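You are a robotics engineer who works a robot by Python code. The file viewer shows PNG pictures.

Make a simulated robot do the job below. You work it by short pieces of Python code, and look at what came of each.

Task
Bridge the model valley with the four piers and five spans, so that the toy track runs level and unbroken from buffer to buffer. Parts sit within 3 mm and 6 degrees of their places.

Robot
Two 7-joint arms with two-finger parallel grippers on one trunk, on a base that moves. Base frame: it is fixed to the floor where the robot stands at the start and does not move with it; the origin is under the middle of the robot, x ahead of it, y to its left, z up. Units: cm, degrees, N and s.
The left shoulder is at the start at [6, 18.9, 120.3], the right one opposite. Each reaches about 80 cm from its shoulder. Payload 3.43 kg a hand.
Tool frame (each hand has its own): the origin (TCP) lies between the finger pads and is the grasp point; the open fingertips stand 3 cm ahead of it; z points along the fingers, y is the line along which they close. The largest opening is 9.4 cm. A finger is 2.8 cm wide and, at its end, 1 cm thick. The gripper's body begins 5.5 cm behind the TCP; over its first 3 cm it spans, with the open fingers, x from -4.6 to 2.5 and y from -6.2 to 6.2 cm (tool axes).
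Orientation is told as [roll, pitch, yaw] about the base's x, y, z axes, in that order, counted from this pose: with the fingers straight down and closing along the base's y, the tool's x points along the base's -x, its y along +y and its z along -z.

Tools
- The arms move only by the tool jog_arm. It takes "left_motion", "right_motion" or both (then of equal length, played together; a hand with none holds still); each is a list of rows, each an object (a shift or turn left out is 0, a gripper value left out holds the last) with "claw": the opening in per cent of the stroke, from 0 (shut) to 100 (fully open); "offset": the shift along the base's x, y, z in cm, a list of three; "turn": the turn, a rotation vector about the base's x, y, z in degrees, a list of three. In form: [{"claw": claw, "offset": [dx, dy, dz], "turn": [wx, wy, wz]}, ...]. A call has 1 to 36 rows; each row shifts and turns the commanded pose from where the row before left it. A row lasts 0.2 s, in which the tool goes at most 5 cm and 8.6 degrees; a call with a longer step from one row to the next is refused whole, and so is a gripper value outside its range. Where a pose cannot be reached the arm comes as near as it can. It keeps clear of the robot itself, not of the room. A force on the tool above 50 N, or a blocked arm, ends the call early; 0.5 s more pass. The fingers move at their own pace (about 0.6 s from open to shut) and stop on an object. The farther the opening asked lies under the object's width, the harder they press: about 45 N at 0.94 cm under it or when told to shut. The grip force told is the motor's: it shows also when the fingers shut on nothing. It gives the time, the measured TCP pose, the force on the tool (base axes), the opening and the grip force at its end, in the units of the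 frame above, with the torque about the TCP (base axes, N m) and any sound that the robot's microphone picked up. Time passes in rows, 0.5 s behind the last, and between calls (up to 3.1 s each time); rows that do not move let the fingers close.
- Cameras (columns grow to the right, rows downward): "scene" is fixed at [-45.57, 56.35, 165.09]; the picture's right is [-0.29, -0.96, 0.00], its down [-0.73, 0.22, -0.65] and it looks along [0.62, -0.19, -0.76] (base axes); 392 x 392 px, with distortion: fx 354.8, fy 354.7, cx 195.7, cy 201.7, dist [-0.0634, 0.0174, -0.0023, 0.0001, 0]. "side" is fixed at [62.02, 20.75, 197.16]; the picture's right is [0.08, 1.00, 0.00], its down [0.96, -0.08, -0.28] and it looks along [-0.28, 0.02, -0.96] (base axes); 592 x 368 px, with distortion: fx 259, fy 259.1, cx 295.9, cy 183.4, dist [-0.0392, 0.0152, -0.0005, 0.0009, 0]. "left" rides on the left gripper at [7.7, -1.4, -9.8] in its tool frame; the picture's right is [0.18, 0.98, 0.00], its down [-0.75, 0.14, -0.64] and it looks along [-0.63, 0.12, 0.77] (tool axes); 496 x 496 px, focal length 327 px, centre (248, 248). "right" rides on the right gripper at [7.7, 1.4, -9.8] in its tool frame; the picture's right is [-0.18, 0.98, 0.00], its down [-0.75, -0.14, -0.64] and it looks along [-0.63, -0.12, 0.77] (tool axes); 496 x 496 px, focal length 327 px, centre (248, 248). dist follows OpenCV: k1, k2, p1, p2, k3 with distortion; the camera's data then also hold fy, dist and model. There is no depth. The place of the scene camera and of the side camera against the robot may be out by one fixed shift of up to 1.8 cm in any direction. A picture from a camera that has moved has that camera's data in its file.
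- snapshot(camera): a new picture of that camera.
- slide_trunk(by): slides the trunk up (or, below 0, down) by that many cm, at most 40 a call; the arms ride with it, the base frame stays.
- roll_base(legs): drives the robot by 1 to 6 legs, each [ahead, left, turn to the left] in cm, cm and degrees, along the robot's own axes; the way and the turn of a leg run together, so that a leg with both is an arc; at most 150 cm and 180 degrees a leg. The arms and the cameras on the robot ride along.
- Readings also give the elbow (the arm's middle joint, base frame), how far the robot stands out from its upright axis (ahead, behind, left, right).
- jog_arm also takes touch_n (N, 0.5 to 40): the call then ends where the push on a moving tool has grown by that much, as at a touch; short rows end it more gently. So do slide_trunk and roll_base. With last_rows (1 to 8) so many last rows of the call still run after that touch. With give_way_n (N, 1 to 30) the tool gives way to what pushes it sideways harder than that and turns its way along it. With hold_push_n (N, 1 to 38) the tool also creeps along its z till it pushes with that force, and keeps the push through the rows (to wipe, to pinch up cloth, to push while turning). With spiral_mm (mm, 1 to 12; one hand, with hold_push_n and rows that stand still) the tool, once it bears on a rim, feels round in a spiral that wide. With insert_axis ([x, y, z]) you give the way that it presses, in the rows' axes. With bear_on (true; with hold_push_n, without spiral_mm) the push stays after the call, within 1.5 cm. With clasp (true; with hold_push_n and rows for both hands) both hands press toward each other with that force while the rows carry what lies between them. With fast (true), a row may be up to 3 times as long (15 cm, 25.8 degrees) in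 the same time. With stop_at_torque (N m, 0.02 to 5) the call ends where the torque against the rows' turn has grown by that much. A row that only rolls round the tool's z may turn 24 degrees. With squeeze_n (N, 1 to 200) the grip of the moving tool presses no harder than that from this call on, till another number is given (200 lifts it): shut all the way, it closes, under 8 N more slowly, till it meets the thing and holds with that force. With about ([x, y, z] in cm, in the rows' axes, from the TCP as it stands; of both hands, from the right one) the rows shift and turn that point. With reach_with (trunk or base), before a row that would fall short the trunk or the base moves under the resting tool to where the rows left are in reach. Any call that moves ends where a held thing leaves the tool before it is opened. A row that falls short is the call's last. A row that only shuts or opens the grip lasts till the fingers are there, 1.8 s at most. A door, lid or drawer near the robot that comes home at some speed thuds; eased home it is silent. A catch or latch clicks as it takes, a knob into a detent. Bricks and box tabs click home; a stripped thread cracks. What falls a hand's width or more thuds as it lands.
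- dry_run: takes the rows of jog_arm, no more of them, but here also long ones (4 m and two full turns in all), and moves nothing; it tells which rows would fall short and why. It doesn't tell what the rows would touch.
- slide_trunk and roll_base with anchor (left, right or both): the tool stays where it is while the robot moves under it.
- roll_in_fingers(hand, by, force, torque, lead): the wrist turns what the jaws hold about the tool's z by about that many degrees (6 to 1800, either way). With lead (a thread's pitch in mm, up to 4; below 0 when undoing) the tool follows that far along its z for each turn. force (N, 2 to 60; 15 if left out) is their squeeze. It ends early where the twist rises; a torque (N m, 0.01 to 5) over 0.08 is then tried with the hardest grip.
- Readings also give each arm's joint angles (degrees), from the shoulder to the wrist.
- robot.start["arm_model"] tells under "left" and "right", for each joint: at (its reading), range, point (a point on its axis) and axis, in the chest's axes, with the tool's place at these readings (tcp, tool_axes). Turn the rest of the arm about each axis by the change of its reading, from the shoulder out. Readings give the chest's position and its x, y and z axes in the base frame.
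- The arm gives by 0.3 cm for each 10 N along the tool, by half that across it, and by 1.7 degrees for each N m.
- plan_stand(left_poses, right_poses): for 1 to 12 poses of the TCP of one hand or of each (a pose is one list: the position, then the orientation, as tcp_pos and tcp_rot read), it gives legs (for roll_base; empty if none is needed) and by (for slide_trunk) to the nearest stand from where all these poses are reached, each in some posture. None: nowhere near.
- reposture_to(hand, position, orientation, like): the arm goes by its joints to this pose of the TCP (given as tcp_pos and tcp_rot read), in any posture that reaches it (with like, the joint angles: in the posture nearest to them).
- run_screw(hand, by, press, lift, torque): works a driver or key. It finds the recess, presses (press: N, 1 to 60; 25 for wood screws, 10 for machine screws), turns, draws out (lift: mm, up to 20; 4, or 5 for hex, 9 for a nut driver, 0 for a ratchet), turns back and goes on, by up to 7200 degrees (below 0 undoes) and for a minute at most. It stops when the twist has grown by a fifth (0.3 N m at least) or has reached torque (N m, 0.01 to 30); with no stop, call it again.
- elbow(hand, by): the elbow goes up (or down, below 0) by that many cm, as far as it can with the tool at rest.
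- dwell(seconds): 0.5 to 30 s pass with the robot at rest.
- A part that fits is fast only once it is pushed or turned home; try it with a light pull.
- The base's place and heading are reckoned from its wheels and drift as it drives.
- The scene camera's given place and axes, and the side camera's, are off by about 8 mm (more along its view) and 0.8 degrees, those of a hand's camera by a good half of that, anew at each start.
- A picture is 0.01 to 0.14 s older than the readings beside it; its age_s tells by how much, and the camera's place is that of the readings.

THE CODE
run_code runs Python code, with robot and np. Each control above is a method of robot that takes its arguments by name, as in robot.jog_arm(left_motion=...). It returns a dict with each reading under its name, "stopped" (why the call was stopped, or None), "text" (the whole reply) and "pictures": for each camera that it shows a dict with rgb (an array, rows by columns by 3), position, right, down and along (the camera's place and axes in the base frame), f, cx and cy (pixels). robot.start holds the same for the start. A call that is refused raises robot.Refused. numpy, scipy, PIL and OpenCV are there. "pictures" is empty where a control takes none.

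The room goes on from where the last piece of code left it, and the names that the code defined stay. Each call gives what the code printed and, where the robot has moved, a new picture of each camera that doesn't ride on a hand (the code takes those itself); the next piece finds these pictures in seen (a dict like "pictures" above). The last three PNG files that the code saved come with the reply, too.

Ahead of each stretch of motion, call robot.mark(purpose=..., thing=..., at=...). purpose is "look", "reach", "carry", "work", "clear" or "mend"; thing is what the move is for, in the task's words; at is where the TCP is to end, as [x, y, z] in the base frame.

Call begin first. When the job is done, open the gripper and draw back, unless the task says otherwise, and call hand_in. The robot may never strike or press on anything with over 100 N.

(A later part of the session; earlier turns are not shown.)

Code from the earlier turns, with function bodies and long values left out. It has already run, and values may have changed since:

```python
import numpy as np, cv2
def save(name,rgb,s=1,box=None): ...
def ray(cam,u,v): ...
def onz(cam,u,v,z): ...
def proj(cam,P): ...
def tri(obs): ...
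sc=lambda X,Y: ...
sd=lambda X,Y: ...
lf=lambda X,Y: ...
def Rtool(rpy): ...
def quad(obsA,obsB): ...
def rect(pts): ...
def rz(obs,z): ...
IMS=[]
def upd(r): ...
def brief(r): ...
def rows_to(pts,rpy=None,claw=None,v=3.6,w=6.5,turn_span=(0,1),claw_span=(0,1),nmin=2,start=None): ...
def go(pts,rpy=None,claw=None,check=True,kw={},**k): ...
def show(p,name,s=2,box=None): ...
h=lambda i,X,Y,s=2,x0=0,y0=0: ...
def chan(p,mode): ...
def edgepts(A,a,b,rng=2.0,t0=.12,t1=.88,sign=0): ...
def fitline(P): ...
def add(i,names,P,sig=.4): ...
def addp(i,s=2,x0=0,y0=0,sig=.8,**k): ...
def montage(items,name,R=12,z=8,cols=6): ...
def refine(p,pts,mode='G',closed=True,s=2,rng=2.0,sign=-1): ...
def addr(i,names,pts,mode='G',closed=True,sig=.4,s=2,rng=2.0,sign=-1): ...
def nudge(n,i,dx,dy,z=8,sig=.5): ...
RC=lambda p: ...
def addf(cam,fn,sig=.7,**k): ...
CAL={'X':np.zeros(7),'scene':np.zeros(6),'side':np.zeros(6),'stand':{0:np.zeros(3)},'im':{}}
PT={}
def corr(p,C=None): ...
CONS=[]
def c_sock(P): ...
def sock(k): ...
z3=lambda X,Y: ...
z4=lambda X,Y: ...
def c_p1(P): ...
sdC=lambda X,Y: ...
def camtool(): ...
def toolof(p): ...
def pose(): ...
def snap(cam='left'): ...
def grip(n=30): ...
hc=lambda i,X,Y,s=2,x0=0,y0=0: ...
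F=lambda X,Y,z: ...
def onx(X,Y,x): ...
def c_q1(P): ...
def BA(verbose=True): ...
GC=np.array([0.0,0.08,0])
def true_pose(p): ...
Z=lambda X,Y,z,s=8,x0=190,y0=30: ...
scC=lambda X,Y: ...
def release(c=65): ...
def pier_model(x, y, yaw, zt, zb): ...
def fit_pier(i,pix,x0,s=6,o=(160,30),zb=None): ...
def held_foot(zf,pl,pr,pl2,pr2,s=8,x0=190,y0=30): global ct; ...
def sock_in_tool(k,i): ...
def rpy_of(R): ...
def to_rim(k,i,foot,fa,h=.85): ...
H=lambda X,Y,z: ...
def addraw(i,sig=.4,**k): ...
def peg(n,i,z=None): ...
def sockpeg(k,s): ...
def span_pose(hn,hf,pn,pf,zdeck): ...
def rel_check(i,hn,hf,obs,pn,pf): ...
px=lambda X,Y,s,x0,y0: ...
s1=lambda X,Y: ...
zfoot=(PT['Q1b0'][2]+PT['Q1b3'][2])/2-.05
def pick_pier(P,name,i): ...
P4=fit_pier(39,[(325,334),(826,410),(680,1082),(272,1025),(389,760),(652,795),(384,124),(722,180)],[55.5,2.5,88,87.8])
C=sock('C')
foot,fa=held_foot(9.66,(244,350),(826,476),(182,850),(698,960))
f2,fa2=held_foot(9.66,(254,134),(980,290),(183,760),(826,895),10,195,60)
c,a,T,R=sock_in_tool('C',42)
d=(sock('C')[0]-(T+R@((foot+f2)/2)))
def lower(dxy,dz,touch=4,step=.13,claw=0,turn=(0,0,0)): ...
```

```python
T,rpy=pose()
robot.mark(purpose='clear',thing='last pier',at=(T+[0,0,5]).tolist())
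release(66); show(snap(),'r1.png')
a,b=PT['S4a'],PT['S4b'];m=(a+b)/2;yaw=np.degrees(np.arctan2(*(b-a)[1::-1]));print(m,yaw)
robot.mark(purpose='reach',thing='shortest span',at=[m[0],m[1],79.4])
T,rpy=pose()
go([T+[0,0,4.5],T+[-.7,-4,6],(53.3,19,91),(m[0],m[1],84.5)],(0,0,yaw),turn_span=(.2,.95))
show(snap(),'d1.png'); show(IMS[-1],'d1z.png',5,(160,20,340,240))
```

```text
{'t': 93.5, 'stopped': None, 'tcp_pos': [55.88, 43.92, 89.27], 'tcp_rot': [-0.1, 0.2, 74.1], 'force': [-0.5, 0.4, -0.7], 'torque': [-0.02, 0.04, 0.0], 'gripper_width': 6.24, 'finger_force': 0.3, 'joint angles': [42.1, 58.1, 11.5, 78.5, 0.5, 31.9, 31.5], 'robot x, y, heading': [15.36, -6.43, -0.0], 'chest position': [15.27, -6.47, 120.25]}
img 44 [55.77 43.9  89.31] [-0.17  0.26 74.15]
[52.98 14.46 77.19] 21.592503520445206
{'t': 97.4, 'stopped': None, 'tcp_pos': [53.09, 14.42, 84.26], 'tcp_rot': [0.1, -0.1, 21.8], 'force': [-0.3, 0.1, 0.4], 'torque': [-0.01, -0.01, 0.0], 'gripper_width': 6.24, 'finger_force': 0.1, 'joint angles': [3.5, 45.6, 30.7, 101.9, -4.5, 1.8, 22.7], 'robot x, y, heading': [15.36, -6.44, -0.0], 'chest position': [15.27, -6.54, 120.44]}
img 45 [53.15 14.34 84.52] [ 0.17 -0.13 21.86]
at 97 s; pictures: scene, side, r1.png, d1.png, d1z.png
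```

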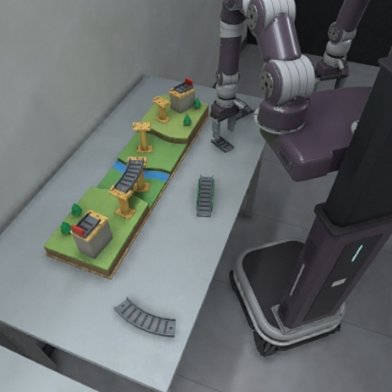

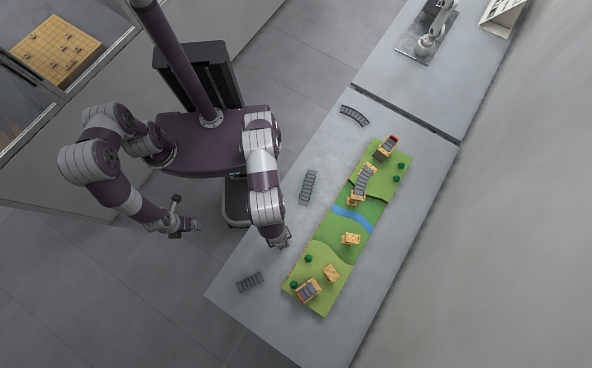

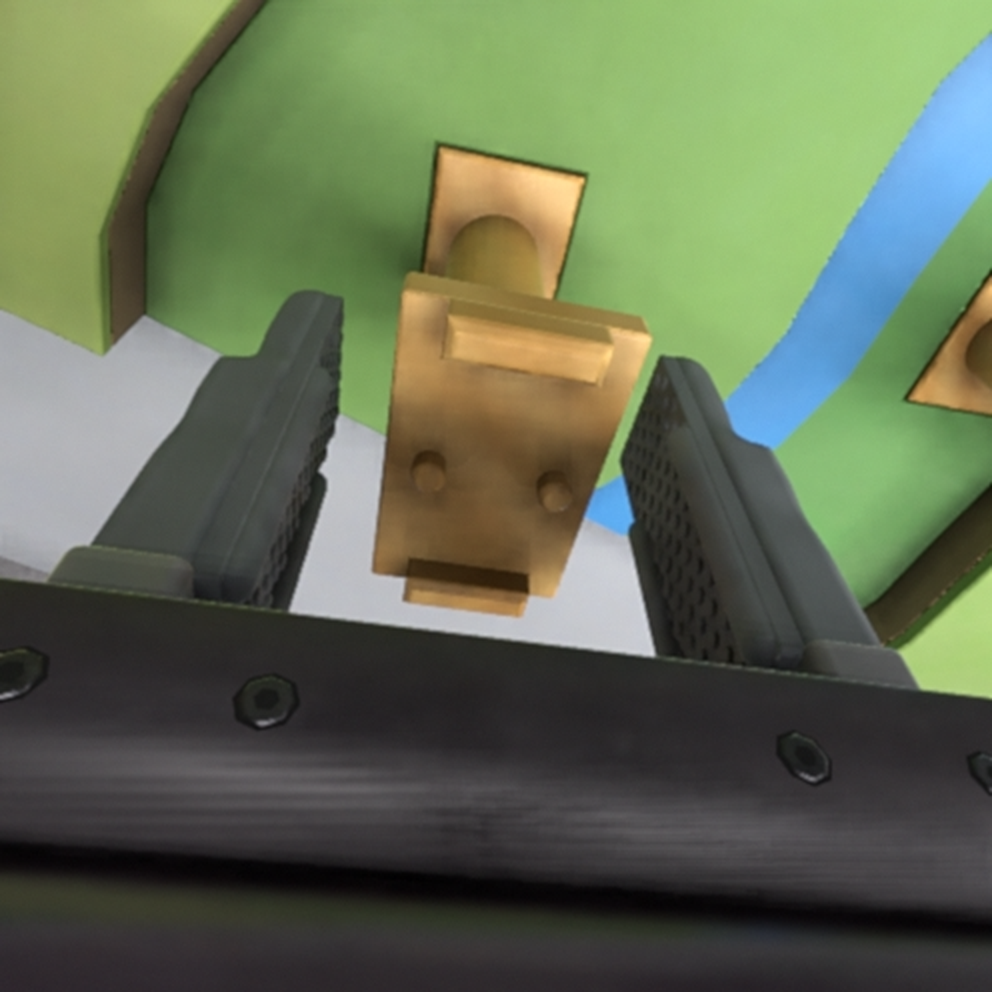

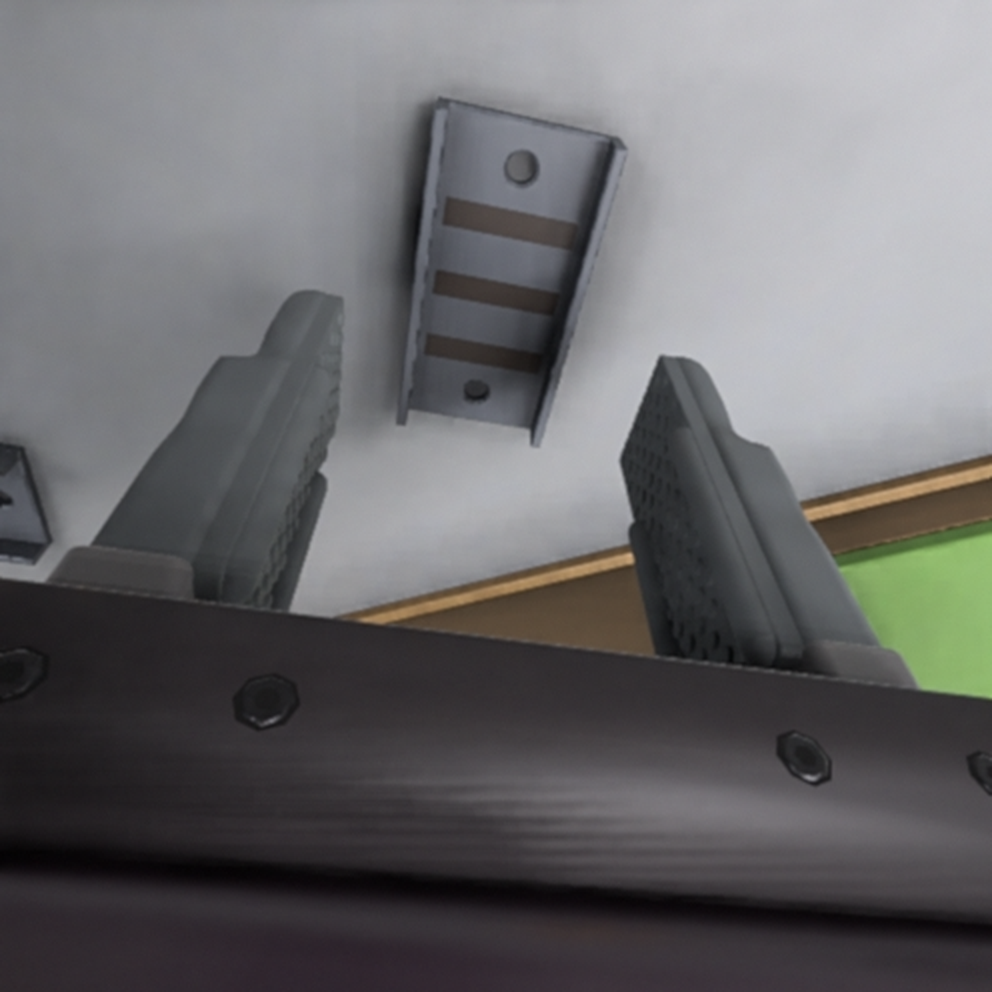

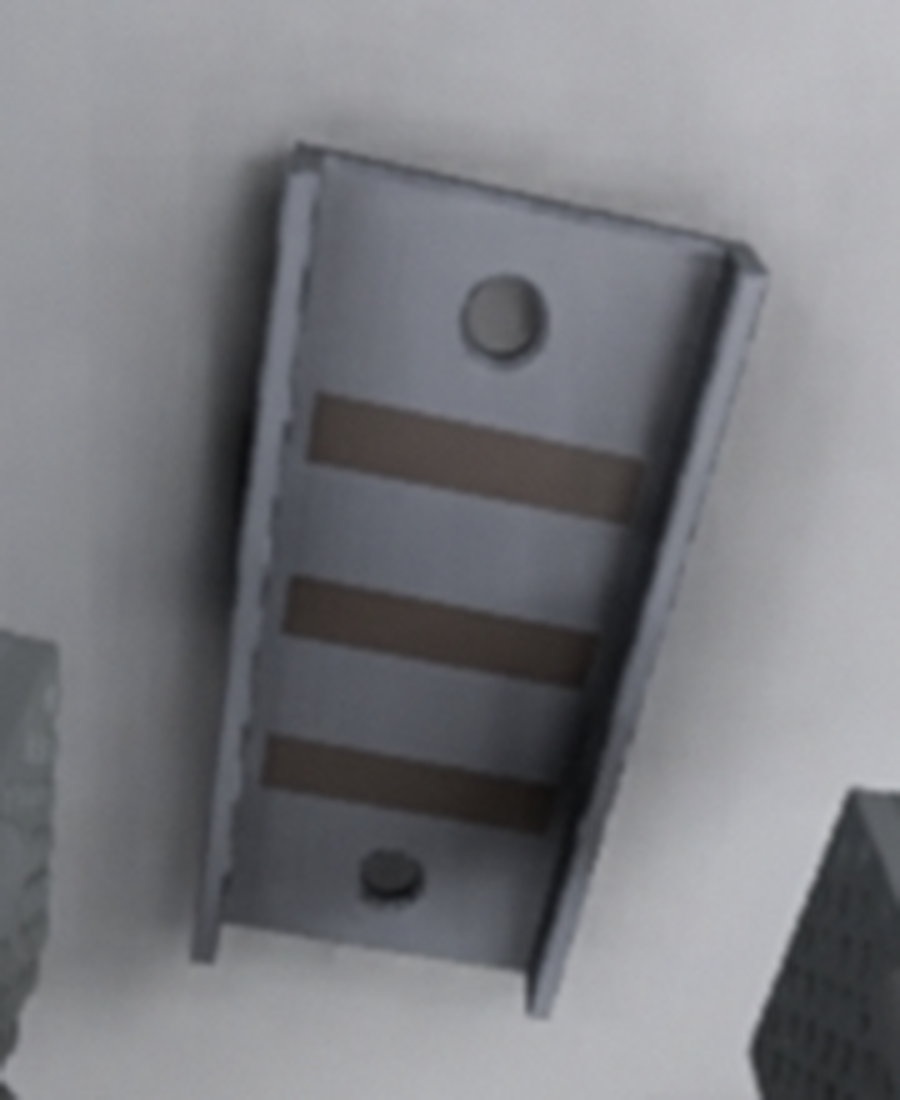

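```python
addp(45,5,160,20,.3,S4a=(504,321),S4b=(391,879))
addp(44,C3=(435,140),C0=(590,172),B2=(904,401),cdF=(102,355),Cpd=(428,477),Cpu=(554,497),sig=.5)
SD=BA(False);print(CAL['im'][45],PT['S4a'],PT['S4b'],np.linalg.norm(PT['S4a']-PT['S4b']))
def pick_span(i,a,b,name,sag=0,along=0,zg=79.42,claw=60):
    T,R=true_pose(IMS[i]);u=(b-a)[:2]/np.linalg.norm((b-a)[:2]);n_=np.array([-u[1],u[0]])
    yaw=np.degrees(np.arctan2(u[1],u[0]));y0=rpy_of(R)[2];yaw=y0+(yaw-y0+180)%360-180
    mid=(a+b)[:2]/2+sag*n_+along*u
    tgt=np.r_[mid,zg]-Rtool([0,0,yaw])@GC;print(tgt,yaw)
    robot.mark(purpose='reach',thing=name,at=tgt.tolist())
    r=go([tgt+[0,0,2.5],tgt],(0,0,yaw),claw=claw,v=1.2,turn_span=(0,.6),start=(T,rpy_of(R)),kw=dict(touch_n=4))
    show(snap(),'e0.png');assert r['stopped'] is None
    grip(200);p=snap();show(p,'e1.png');return p
pg=pick_span(45,PT['S4a'],PT['S4b'],'shortest span',zg=79.38)
show(pg,'e1z.png',5,(180,50,340,290))
```

```text
[-0.07 -0.   -0.    0.    0.08  0.01] [50.1  13.3  77.17] [55.93 15.63 77.2 ] 6.277884550348274
[53.04 14.39 79.38] 21.698898047048203
{'t': 100.2, 'stopped': None, 'tcp_pos': [53.05, 14.55, 79.43], 'tcp_rot': [0.1, 0.1, 21.2], 'force': [0.1, 0.2, 1.1], 'torque': [0.01, 0.0, 0.0], 'gripper_width': 5.68, 'finger_force': 0.0, 'joint angles': [3.6, 50.0, 38.4, 90.6, -3.5, 1.0, 21.1], 'robot x, y, heading': [15.36, -6.44, -0.0], 'chest position': [15.3, -6.51, 119.91]}
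img 46 [53.05 14.35 79.64] [ 0.13  0.07 21.28]
{'t': 101.2, 'stopped': None, 'tcp_pos': [53.02, 14.5, 79.48], 'tcp_rot': [0.1, 0.3, 21.4], 'force': [0.0, 0.1, 0.2], 'torque': [-0.01, -0.03, -0.01], 'gripper_width': 4.29, 'finger_force': 45.4, 'joint angles': [3.5, 50.2, 38.0, 90.8, -2.9, 1.2, 20.6], 'robot x, y, heading': [15.36, -6.44, -0.0], 'chest position': [15.29, -6.52, 119.91]}
img 47 [53.19 14.24 79.56] [ 0.1   0.13 21.4 ]
at 101 s; pictures: scene, side, e0.png, e1.png, e1z.png
```

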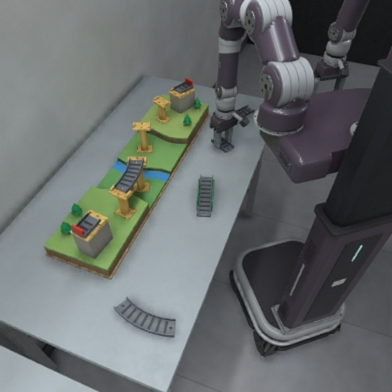

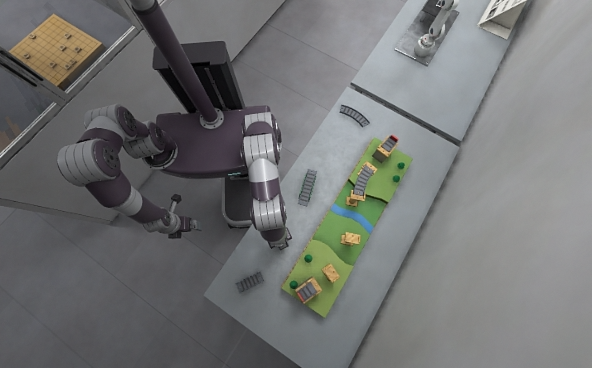

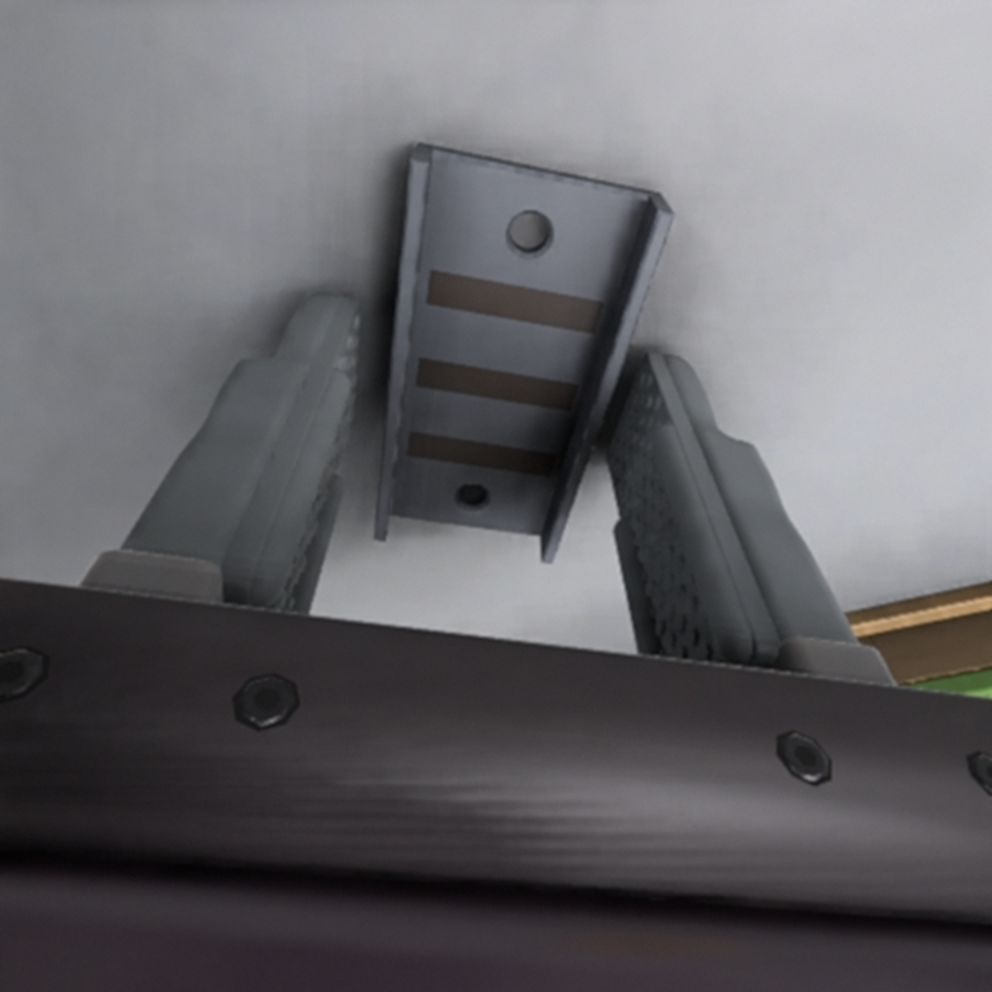

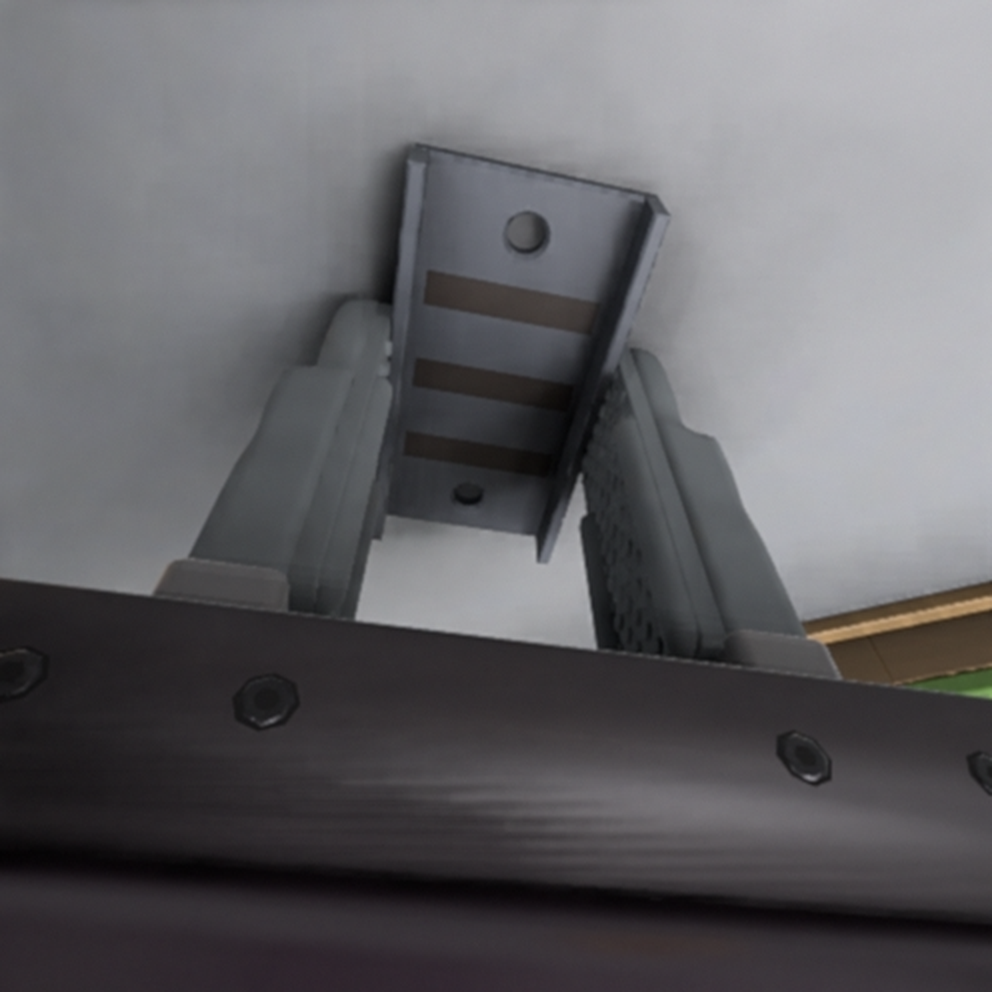

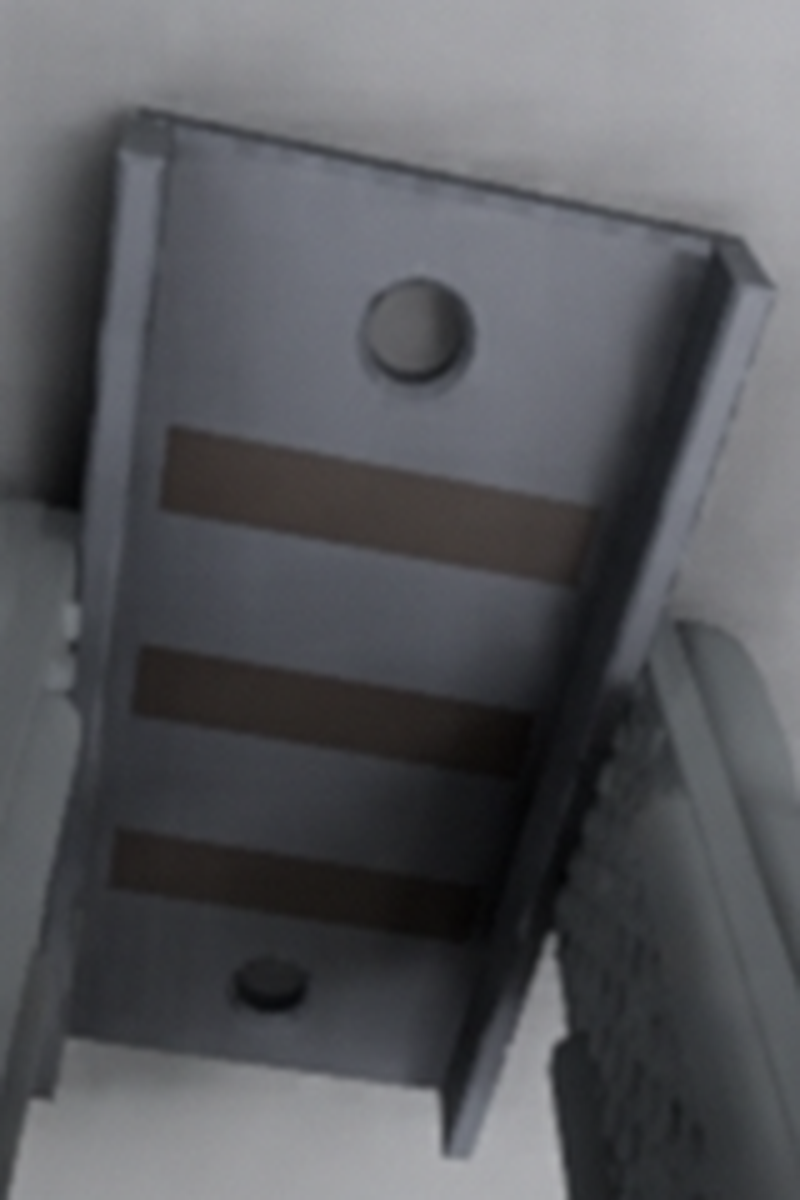

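```python
def c_pegs(P):
    z=np.array([P[n][2] for n in('Apd','Bpu','Bpd','Ab1peg','Ab2peg')]);return list((z-z.mean())/.04)
CONS.append(c_pegs);SD=BA(False)
ZP=np.mean([PT[n][2] for n in('Apd','Bpu','Bpd','Ab1peg','Ab2peg')]);ZD=ZP+.07
def pegs():
    G={'Ad':PT['Apd'],'Bu':PT['Bpu'],'Bd':PT['Bpd'],'Ab1':PT['Ab1peg'],'Ab2':PT['Ab2peg']}
    for k,n,i,s in[('Au','Apu',21,-1),('Cu','Cpu',44,-1),('Cd','Cpd',44,1),('Du','Dpu',38,-1),('Dd','Dpd',38,1)]:
        a,b=(PT[n] if n in PT else peg(n,i)),sockpeg(k[0],s);G[k]=(a+b)/2;print(k,a,b)
    return G
PEG=pegs();print(ZP,PEG['Ab2'],[round(np.linalg.norm(PEG[a]-PEG[b]),2) for a,b in[('Ab1','Au'),('Ad','Bu'),('Bd','Cu'),('Cd','Du'),('Dd','Ab2')]])
ct=camtool();hn,hf=onz(ct,*px(419,337,5,180,50),2.36),onz(ct,*px(270,990,5,180,50),2.36);print(hn,hf,np.linalg.norm(hn-hf))
tgt,yaw=span_pose(hn,hf,PEG['Dd'],PEG['Ab2'],ZD+1.4);print(tgt,yaw)
robot.mark(purpose='carry',thing='shortest span',at=(tgt-[0,0,1.4]).tolist())
T,_=pose()
go([T+[0,0,3],T+[1.5,1.5,11],(60,21.5,95.5),tgt+[-2.5,-1.8,1.6],tgt],(0,0,yaw),claw=0,turn_span=(.15,.9))
p=snap();show(p,'c1.png');show(p,'c1z.png',5,(160,20,380,320))
```

```text
Au [26.1  56.21 90.59] [26.12 56.24 90.59]
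Cu [54.72 44.02 90.59] [54.7  43.99 90.59]
Cd [56.81 43.41 90.59] [56.8  43.41 90.59]
Du [67.83 34.74 90.59] [67.8  34.72 90.59]
Dd [68.87 32.84 90.59] [68.88 32.82 90.59]
90.58824002906407 [71.98 27.37 90.6 ] [np.float64(9.3), np.float64(11.39), np.float64(15.8), np.float64(14.02), np.float64(6.28)]
[3.18 0.06 2.36] [-3.12 -0.    2.36] 6.301174002100042
[70.42 30.06 94.42] -59.80779636089887
{'t': 106.4, 'stopped': None, 'tcp_pos': [70.43, 30.3, 94.32], 'tcp_rot': [-0.1, -0.1, -60.0], 'force': [0.0, -0.1, -0.6], 'torque': [-0.01, -0.03, 0.01], 'gripper_width': 4.29, 'finger_force': 44.7, 'joint angles': [19.9, 60.9, 8.4, 62.7, 0.1, 48.1, -80.1], 'robot x, y, heading': [15.36, -6.44, -0.0], 'chest position': [15.31, -6.51, 120.31]}
img 48 [70.3  30.08 94.35] [ -0.34  -0.05 -59.94]
at 106 s; pictures: scene, side, c1.png, c1z.png
```

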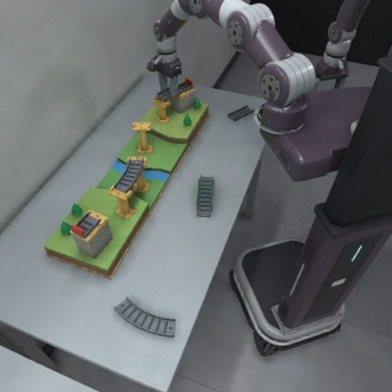

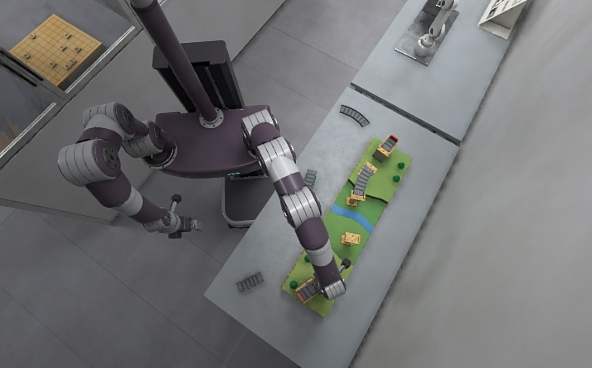

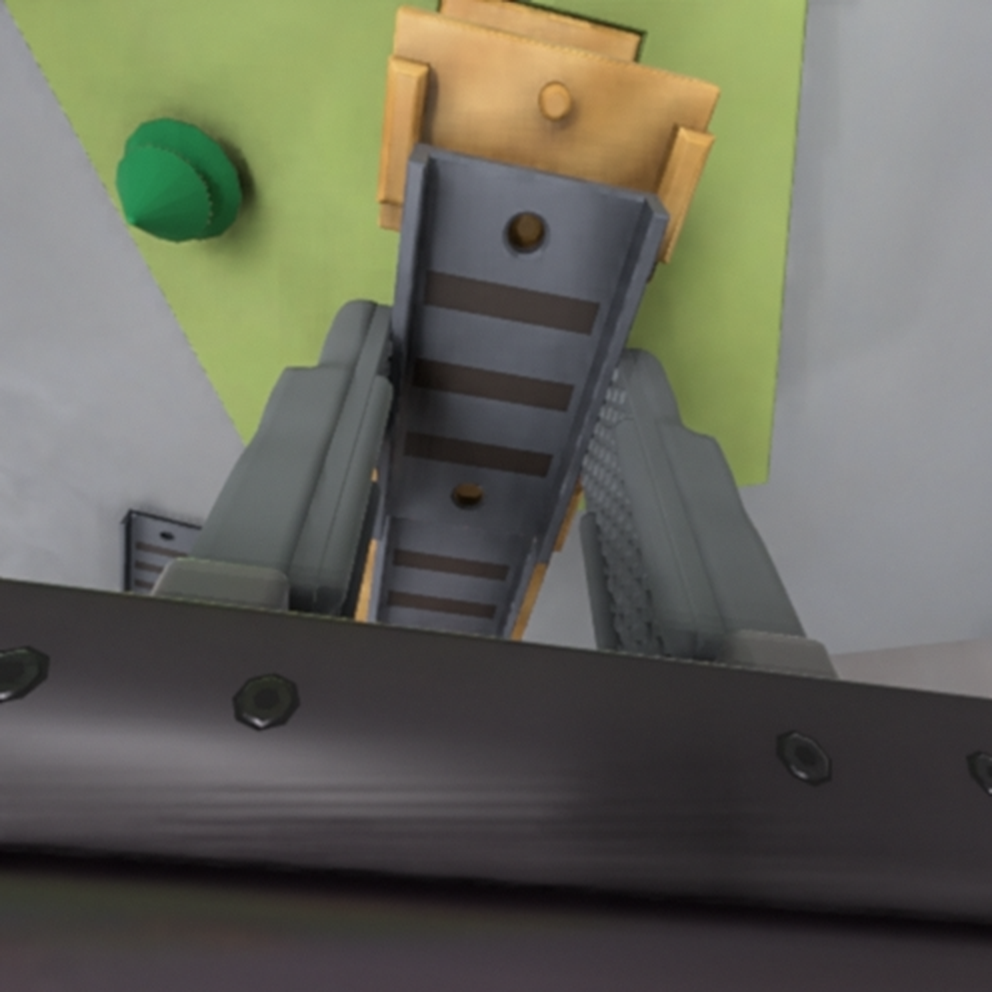

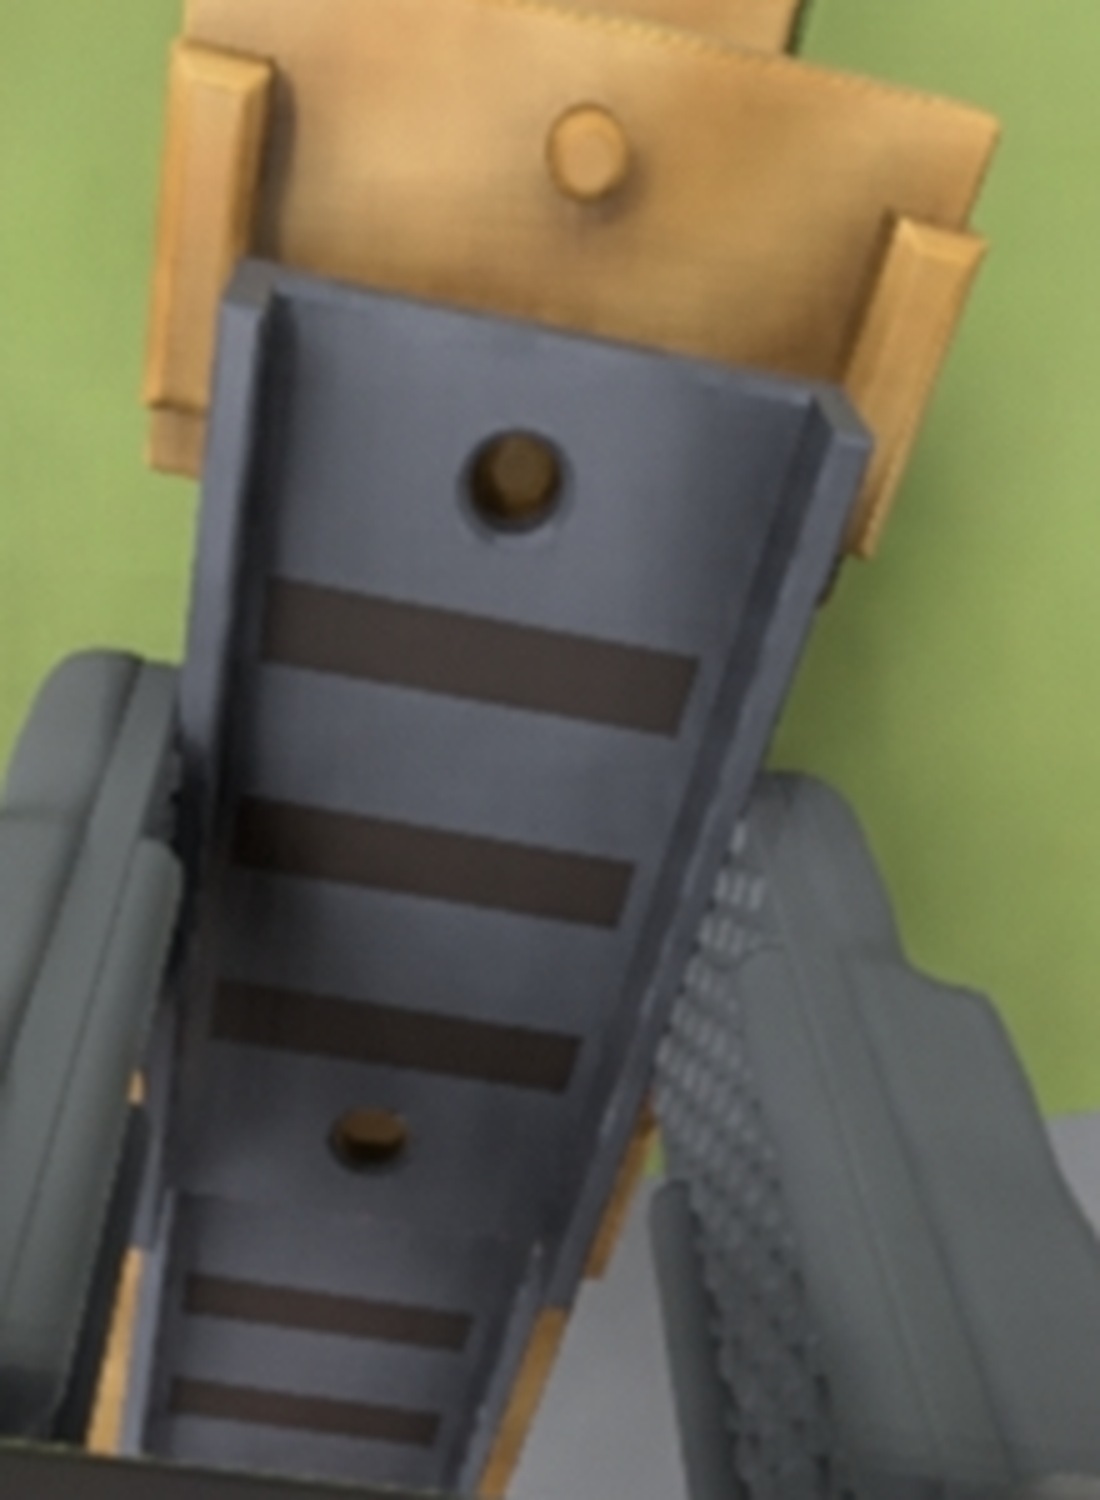

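```python
addp(48,5,160,20,.3,Dpu=(590,155))
addp(48,D1=(648,32),terDF=(767,483),S5a=(167,536),sig=.6)
SD=BA(False);print(CAL['im'][48],PT['Dpu']);PEG=pegs()
d,dy=rel_check(48,hn,hf,[(PEG['Du'],px(590,155,5,160,20))],PEG['Dd'],PEG['Ab2'])
T,R=true_pose(IMS[48]);ct=camtool();zt=T[2]-ZD
for q in[(187,1275),(474,1315),(183,1311),(469,1351),(173,1378),(441,1414)]: print(Z(*q,zt,5,160,20))
for q in[(272,576),(699,657),(215,982),(583,1037)]: print('own',Z(*q,2.36,5,160,20))
print('cap',[Z(*q,zt+.5,5,160,20) for q in[(1001,118),(148,466)]],F(397,7,zt+.5))
print({k:R.T@(PEG[k]-T) for k in('Du','Dd','Ab2')},proj(ct,R.T@(PEG['Dd']-T)),px(520,470,5,160,20))
a=IMS[48]['rgb'][95:135,243:283].astype(float);save('m.png',np.clip(a*2.6,0,255),16)
```

```text
[-0.06  0.05  0.01  0.05  0.05  0.13] [67.79 34.67 90.66]
Au [26.11 56.2  90.59] [26.13 56.23 90.59]
Cu [54.74 44.   90.59] [54.72 43.97 90.59]
Cd [56.83 43.39 90.59] [56.82 43.39 90.59]
Du [67.79 34.67 90.66] [67.82 34.69 90.59]
Dd [68.88 32.81 90.59] [68.9  32.79 90.59]
pose fix [ 0.01  0.03 -0.01 -0.  ] res [ 0.  -0.   0.1  0.2 -0.  -0. ] 
err near [ 0.2  -0.14 -1.41] far [ 0.18 -0.12 -1.4 ] shift [ 0.19 -0.13 -1.41] dyaw -0.08
[-6.63 -1.63  3.7 ]
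[-6.65  1.76  3.7 ]
[-7.23 -1.62  3.7 ]
[-7.27  1.83  3.7 ]
[-8.43 -1.63  3.7 ]
[-8.46  1.72  3.7 ]
own [ 2.2  -1.64  2.36]
own [2.2  1.7  2.36]
own [-1.55 -1.68  2.36]
own [-1.52  1.71  2.36]
cap [array([5.87, 3.13, 4.2 ]), array([ 2.2 , -2.82,  4.2 ])] [ 5.92 -2.8   4.2 ]
{'Du': array([5.15, 0.2 , 3.74]), 'Dd': array([2.99, 0.19, 3.77]), 'Ab2': array([-3.29,  0.13,  3.76])} [[264.7  111.13]] [263.6 113.6]
at 106 s; pictures: m.png
```

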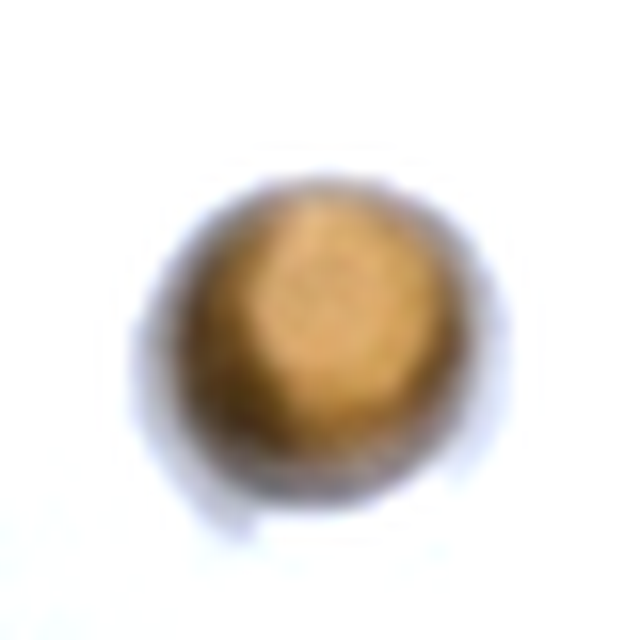

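```python
d=R@np.array([-.21,.105,0]);print(d)
lower(d[:2],1.9,touch=3.5,step=.16,turn=(.2,0,0))
p=snap();show(p,'c1.png');show(p,'c1z.png',5,(160,20,380,320))
```

```text
[ 0.2  -0.13 -0.  ]
{'t': 109.2, 'stopped': "stopped in row 11 (left hand): the force on the tool changed by as much as was asked; the commanded pose now lies on the row's line, as far along as the tool got", 'tcp_pos': [70.61, 30.16, 92.92], 'tcp_rot': [-0.1, 0.0, -60.0], 'force': [-0.2, 0.4, 2.3], 'torque': [0.06, -0.01, 0.0], 'gripper_width': 4.29, 'finger_force': 44.7, 'joint angles': [19.6, 62.8, 8.5, 61.4, 0.0, 47.4, -79.8], 'robot x, y, heading': [15.36, -6.44, -0.0], 'chest position': [15.3, -6.52, 120.31]}
  >> stopped in row 11 (left hand): the force on the tool changed by as much as was asked; the commanded pose now lies on the row's line, as far along as the tool got
img 49 [70.39 29.99 93.03] [ -0.18  -0.04 -59.96]
at 109 s; pictures: scene, side, c1.png, c1z.png
```

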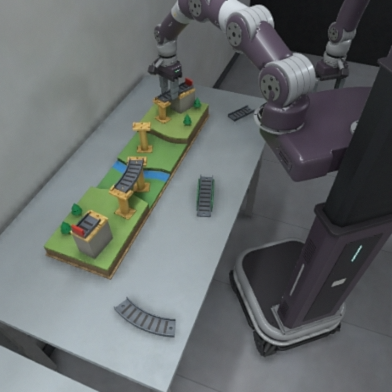

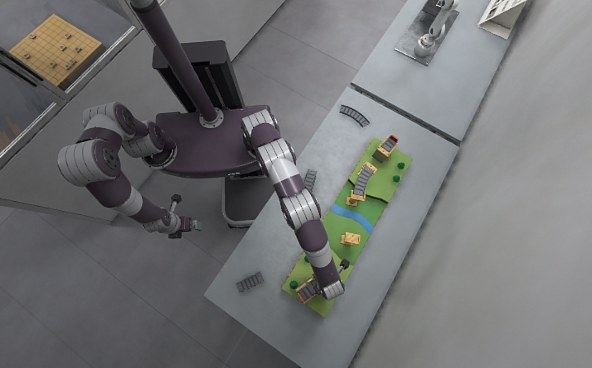

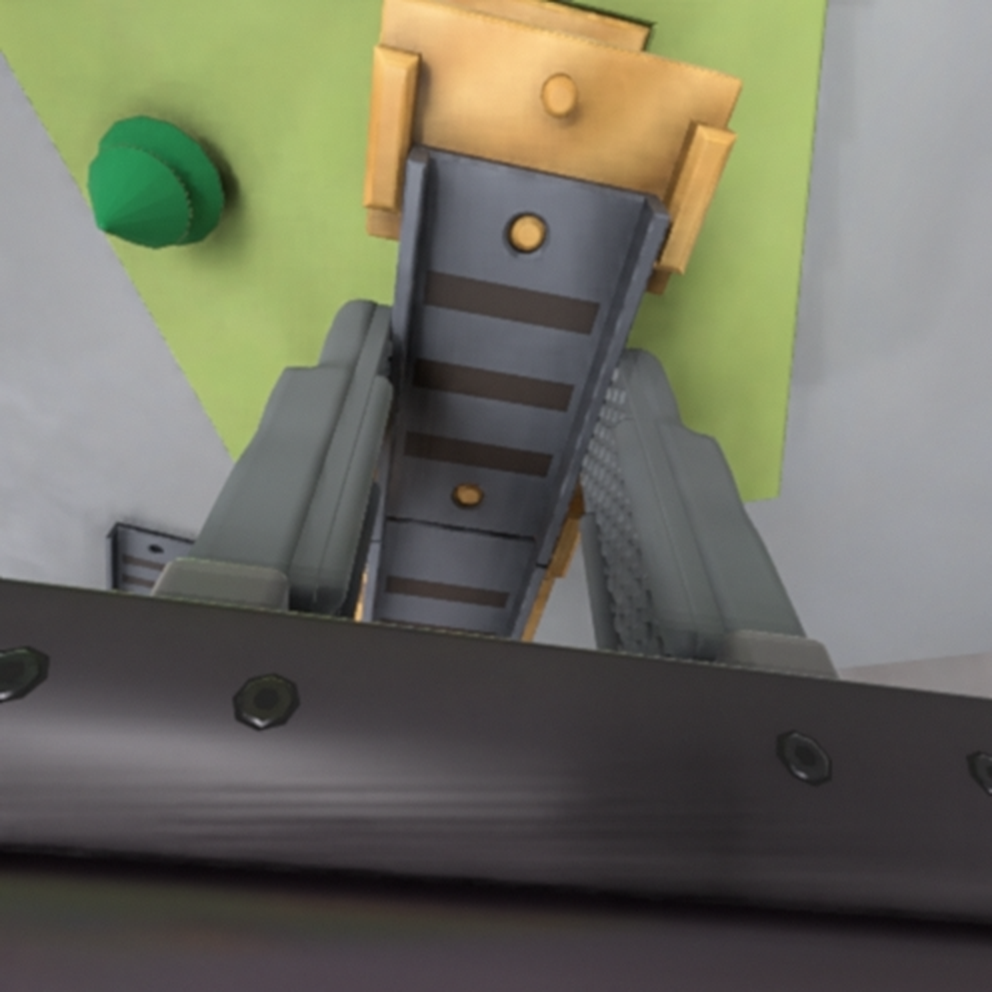

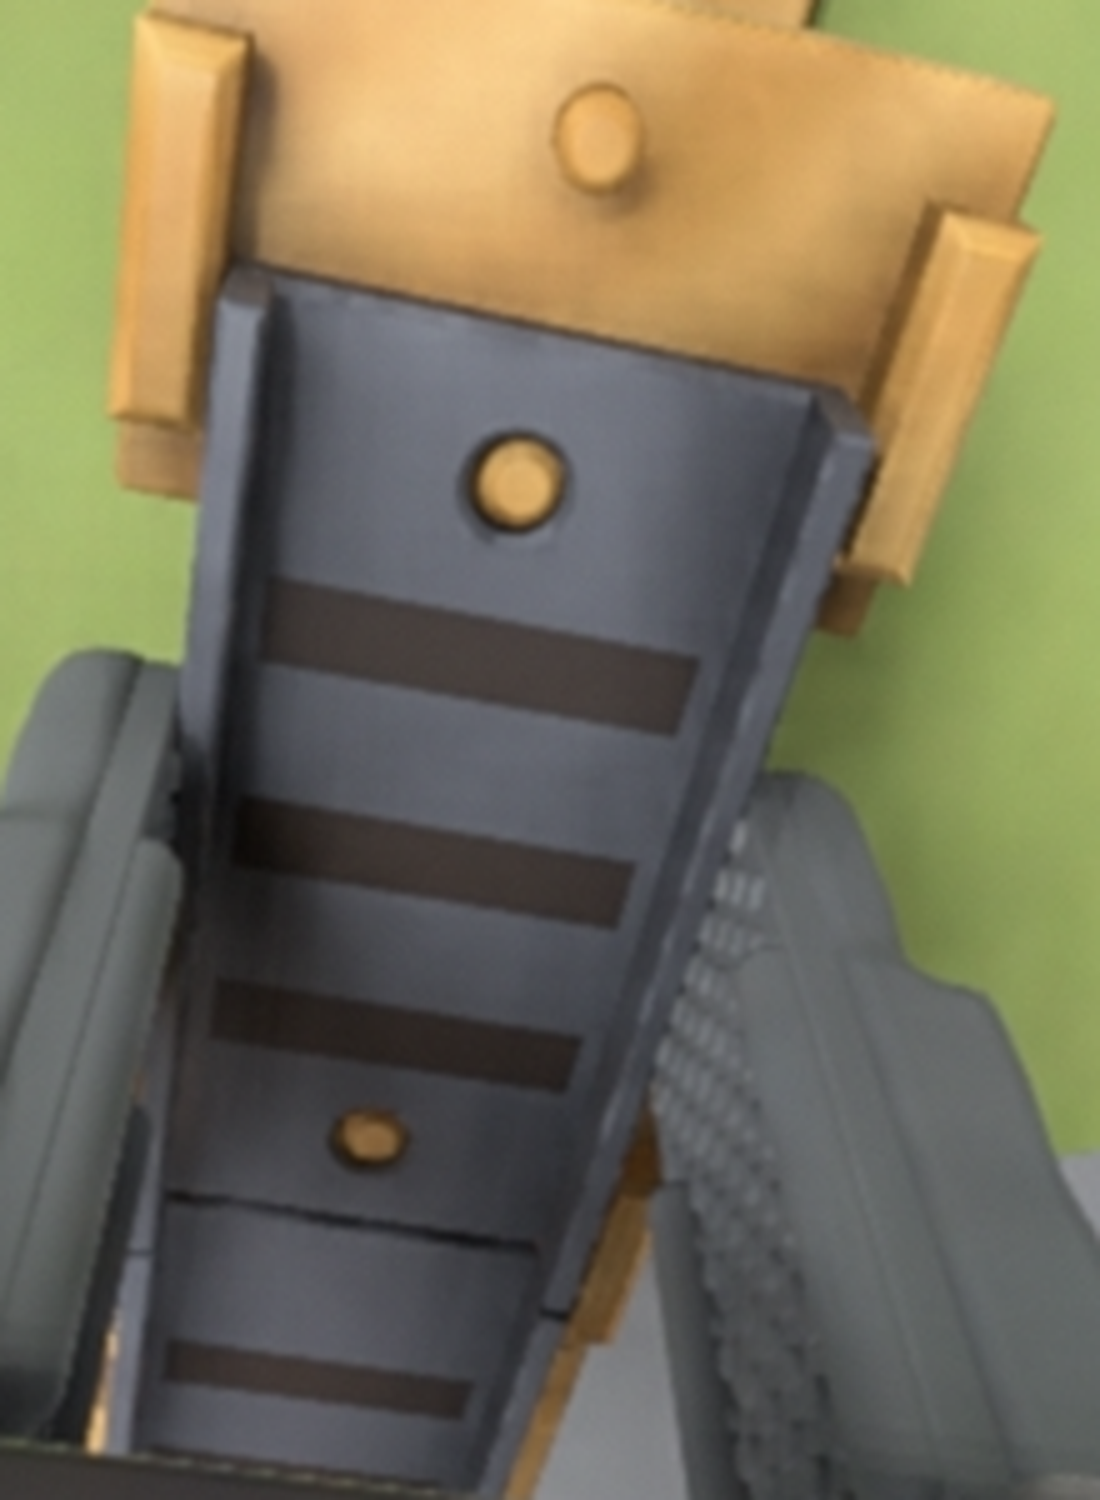

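```python
T,rpy=pose()
robot.mark(purpose='clear',thing='shortest span',at=(T+[0,0,3]).tolist())
release(66); show(snap(),'r1.png')
a=PT['S5a'];b=onz(*s1(93,1258),77.2);print(a,b)
u=np.array([np.cos(np.radians(-70)),np.sin(np.radians(-70)),0]);m=a+4.7*u
robot.mark(purpose='reach',thing='middle straight span',at=[m[0],m[1],79.4])
T,rpy=pose()
go([T+[0,0,2.6],T+[-1.5,-5,4.3],(68.5,10,95),(m[0]-.3,m[1]+1.5,89),(m[0],m[1],84.5)],(0,0,-70),turn_span=(.2,.95))
show(snap(),'d1.png'); show(IMS[-1],'d1z.png',5,(160,0,340,250))
```

```text
{'t': 109.7, 'stopped': None, 'tcp_pos': [70.58, 30.16, 92.88], 'tcp_rot': [-0.2, 0.0, -60.0], 'force': [0.5, 0.1, 0.2], 'torque': [0.03, 0.0, 0.0], 'gripper_width': 6.18, 'finger_force': 0.1, 'joint angles': [19.6, 62.8, 8.5, 61.4, 0.0, 47.4, -79.8], 'robot x, y, heading': [15.36, -6.44, -0.0], 'chest position': [15.31, -6.51, 120.31]}
img 50 [70.36 30.   93.  ] [ -0.26  -0.04 -59.96]
[68.28  4.11 77.31] [71.54 -5.01 77.2 ]
{'t': 113.7, 'stopped': None, 'tcp_pos': [69.98, -0.23, 84.5], 'tcp_rot': [0.2, 0.2, -69.9], 'force': [1.0, 0.0, 0.1], 'torque': [0.01, 0.02, 0.06], 'gripper_width': 6.18, 'finger_force': 0.1, 'joint angles': [-14.7, 69.6, 13.3, 59.4, -0.4, 37.4, -55.0], 'robot x, y, heading': [15.36, -6.44, -0.0], 'chest position': [15.33, -6.74, 120.32]}
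img 51 [70.02 -0.38 84.57] [  0.27   0.06 -69.82]
at 114 s; pictures: scene, side, r1.png, d1.png, d1z.png
```

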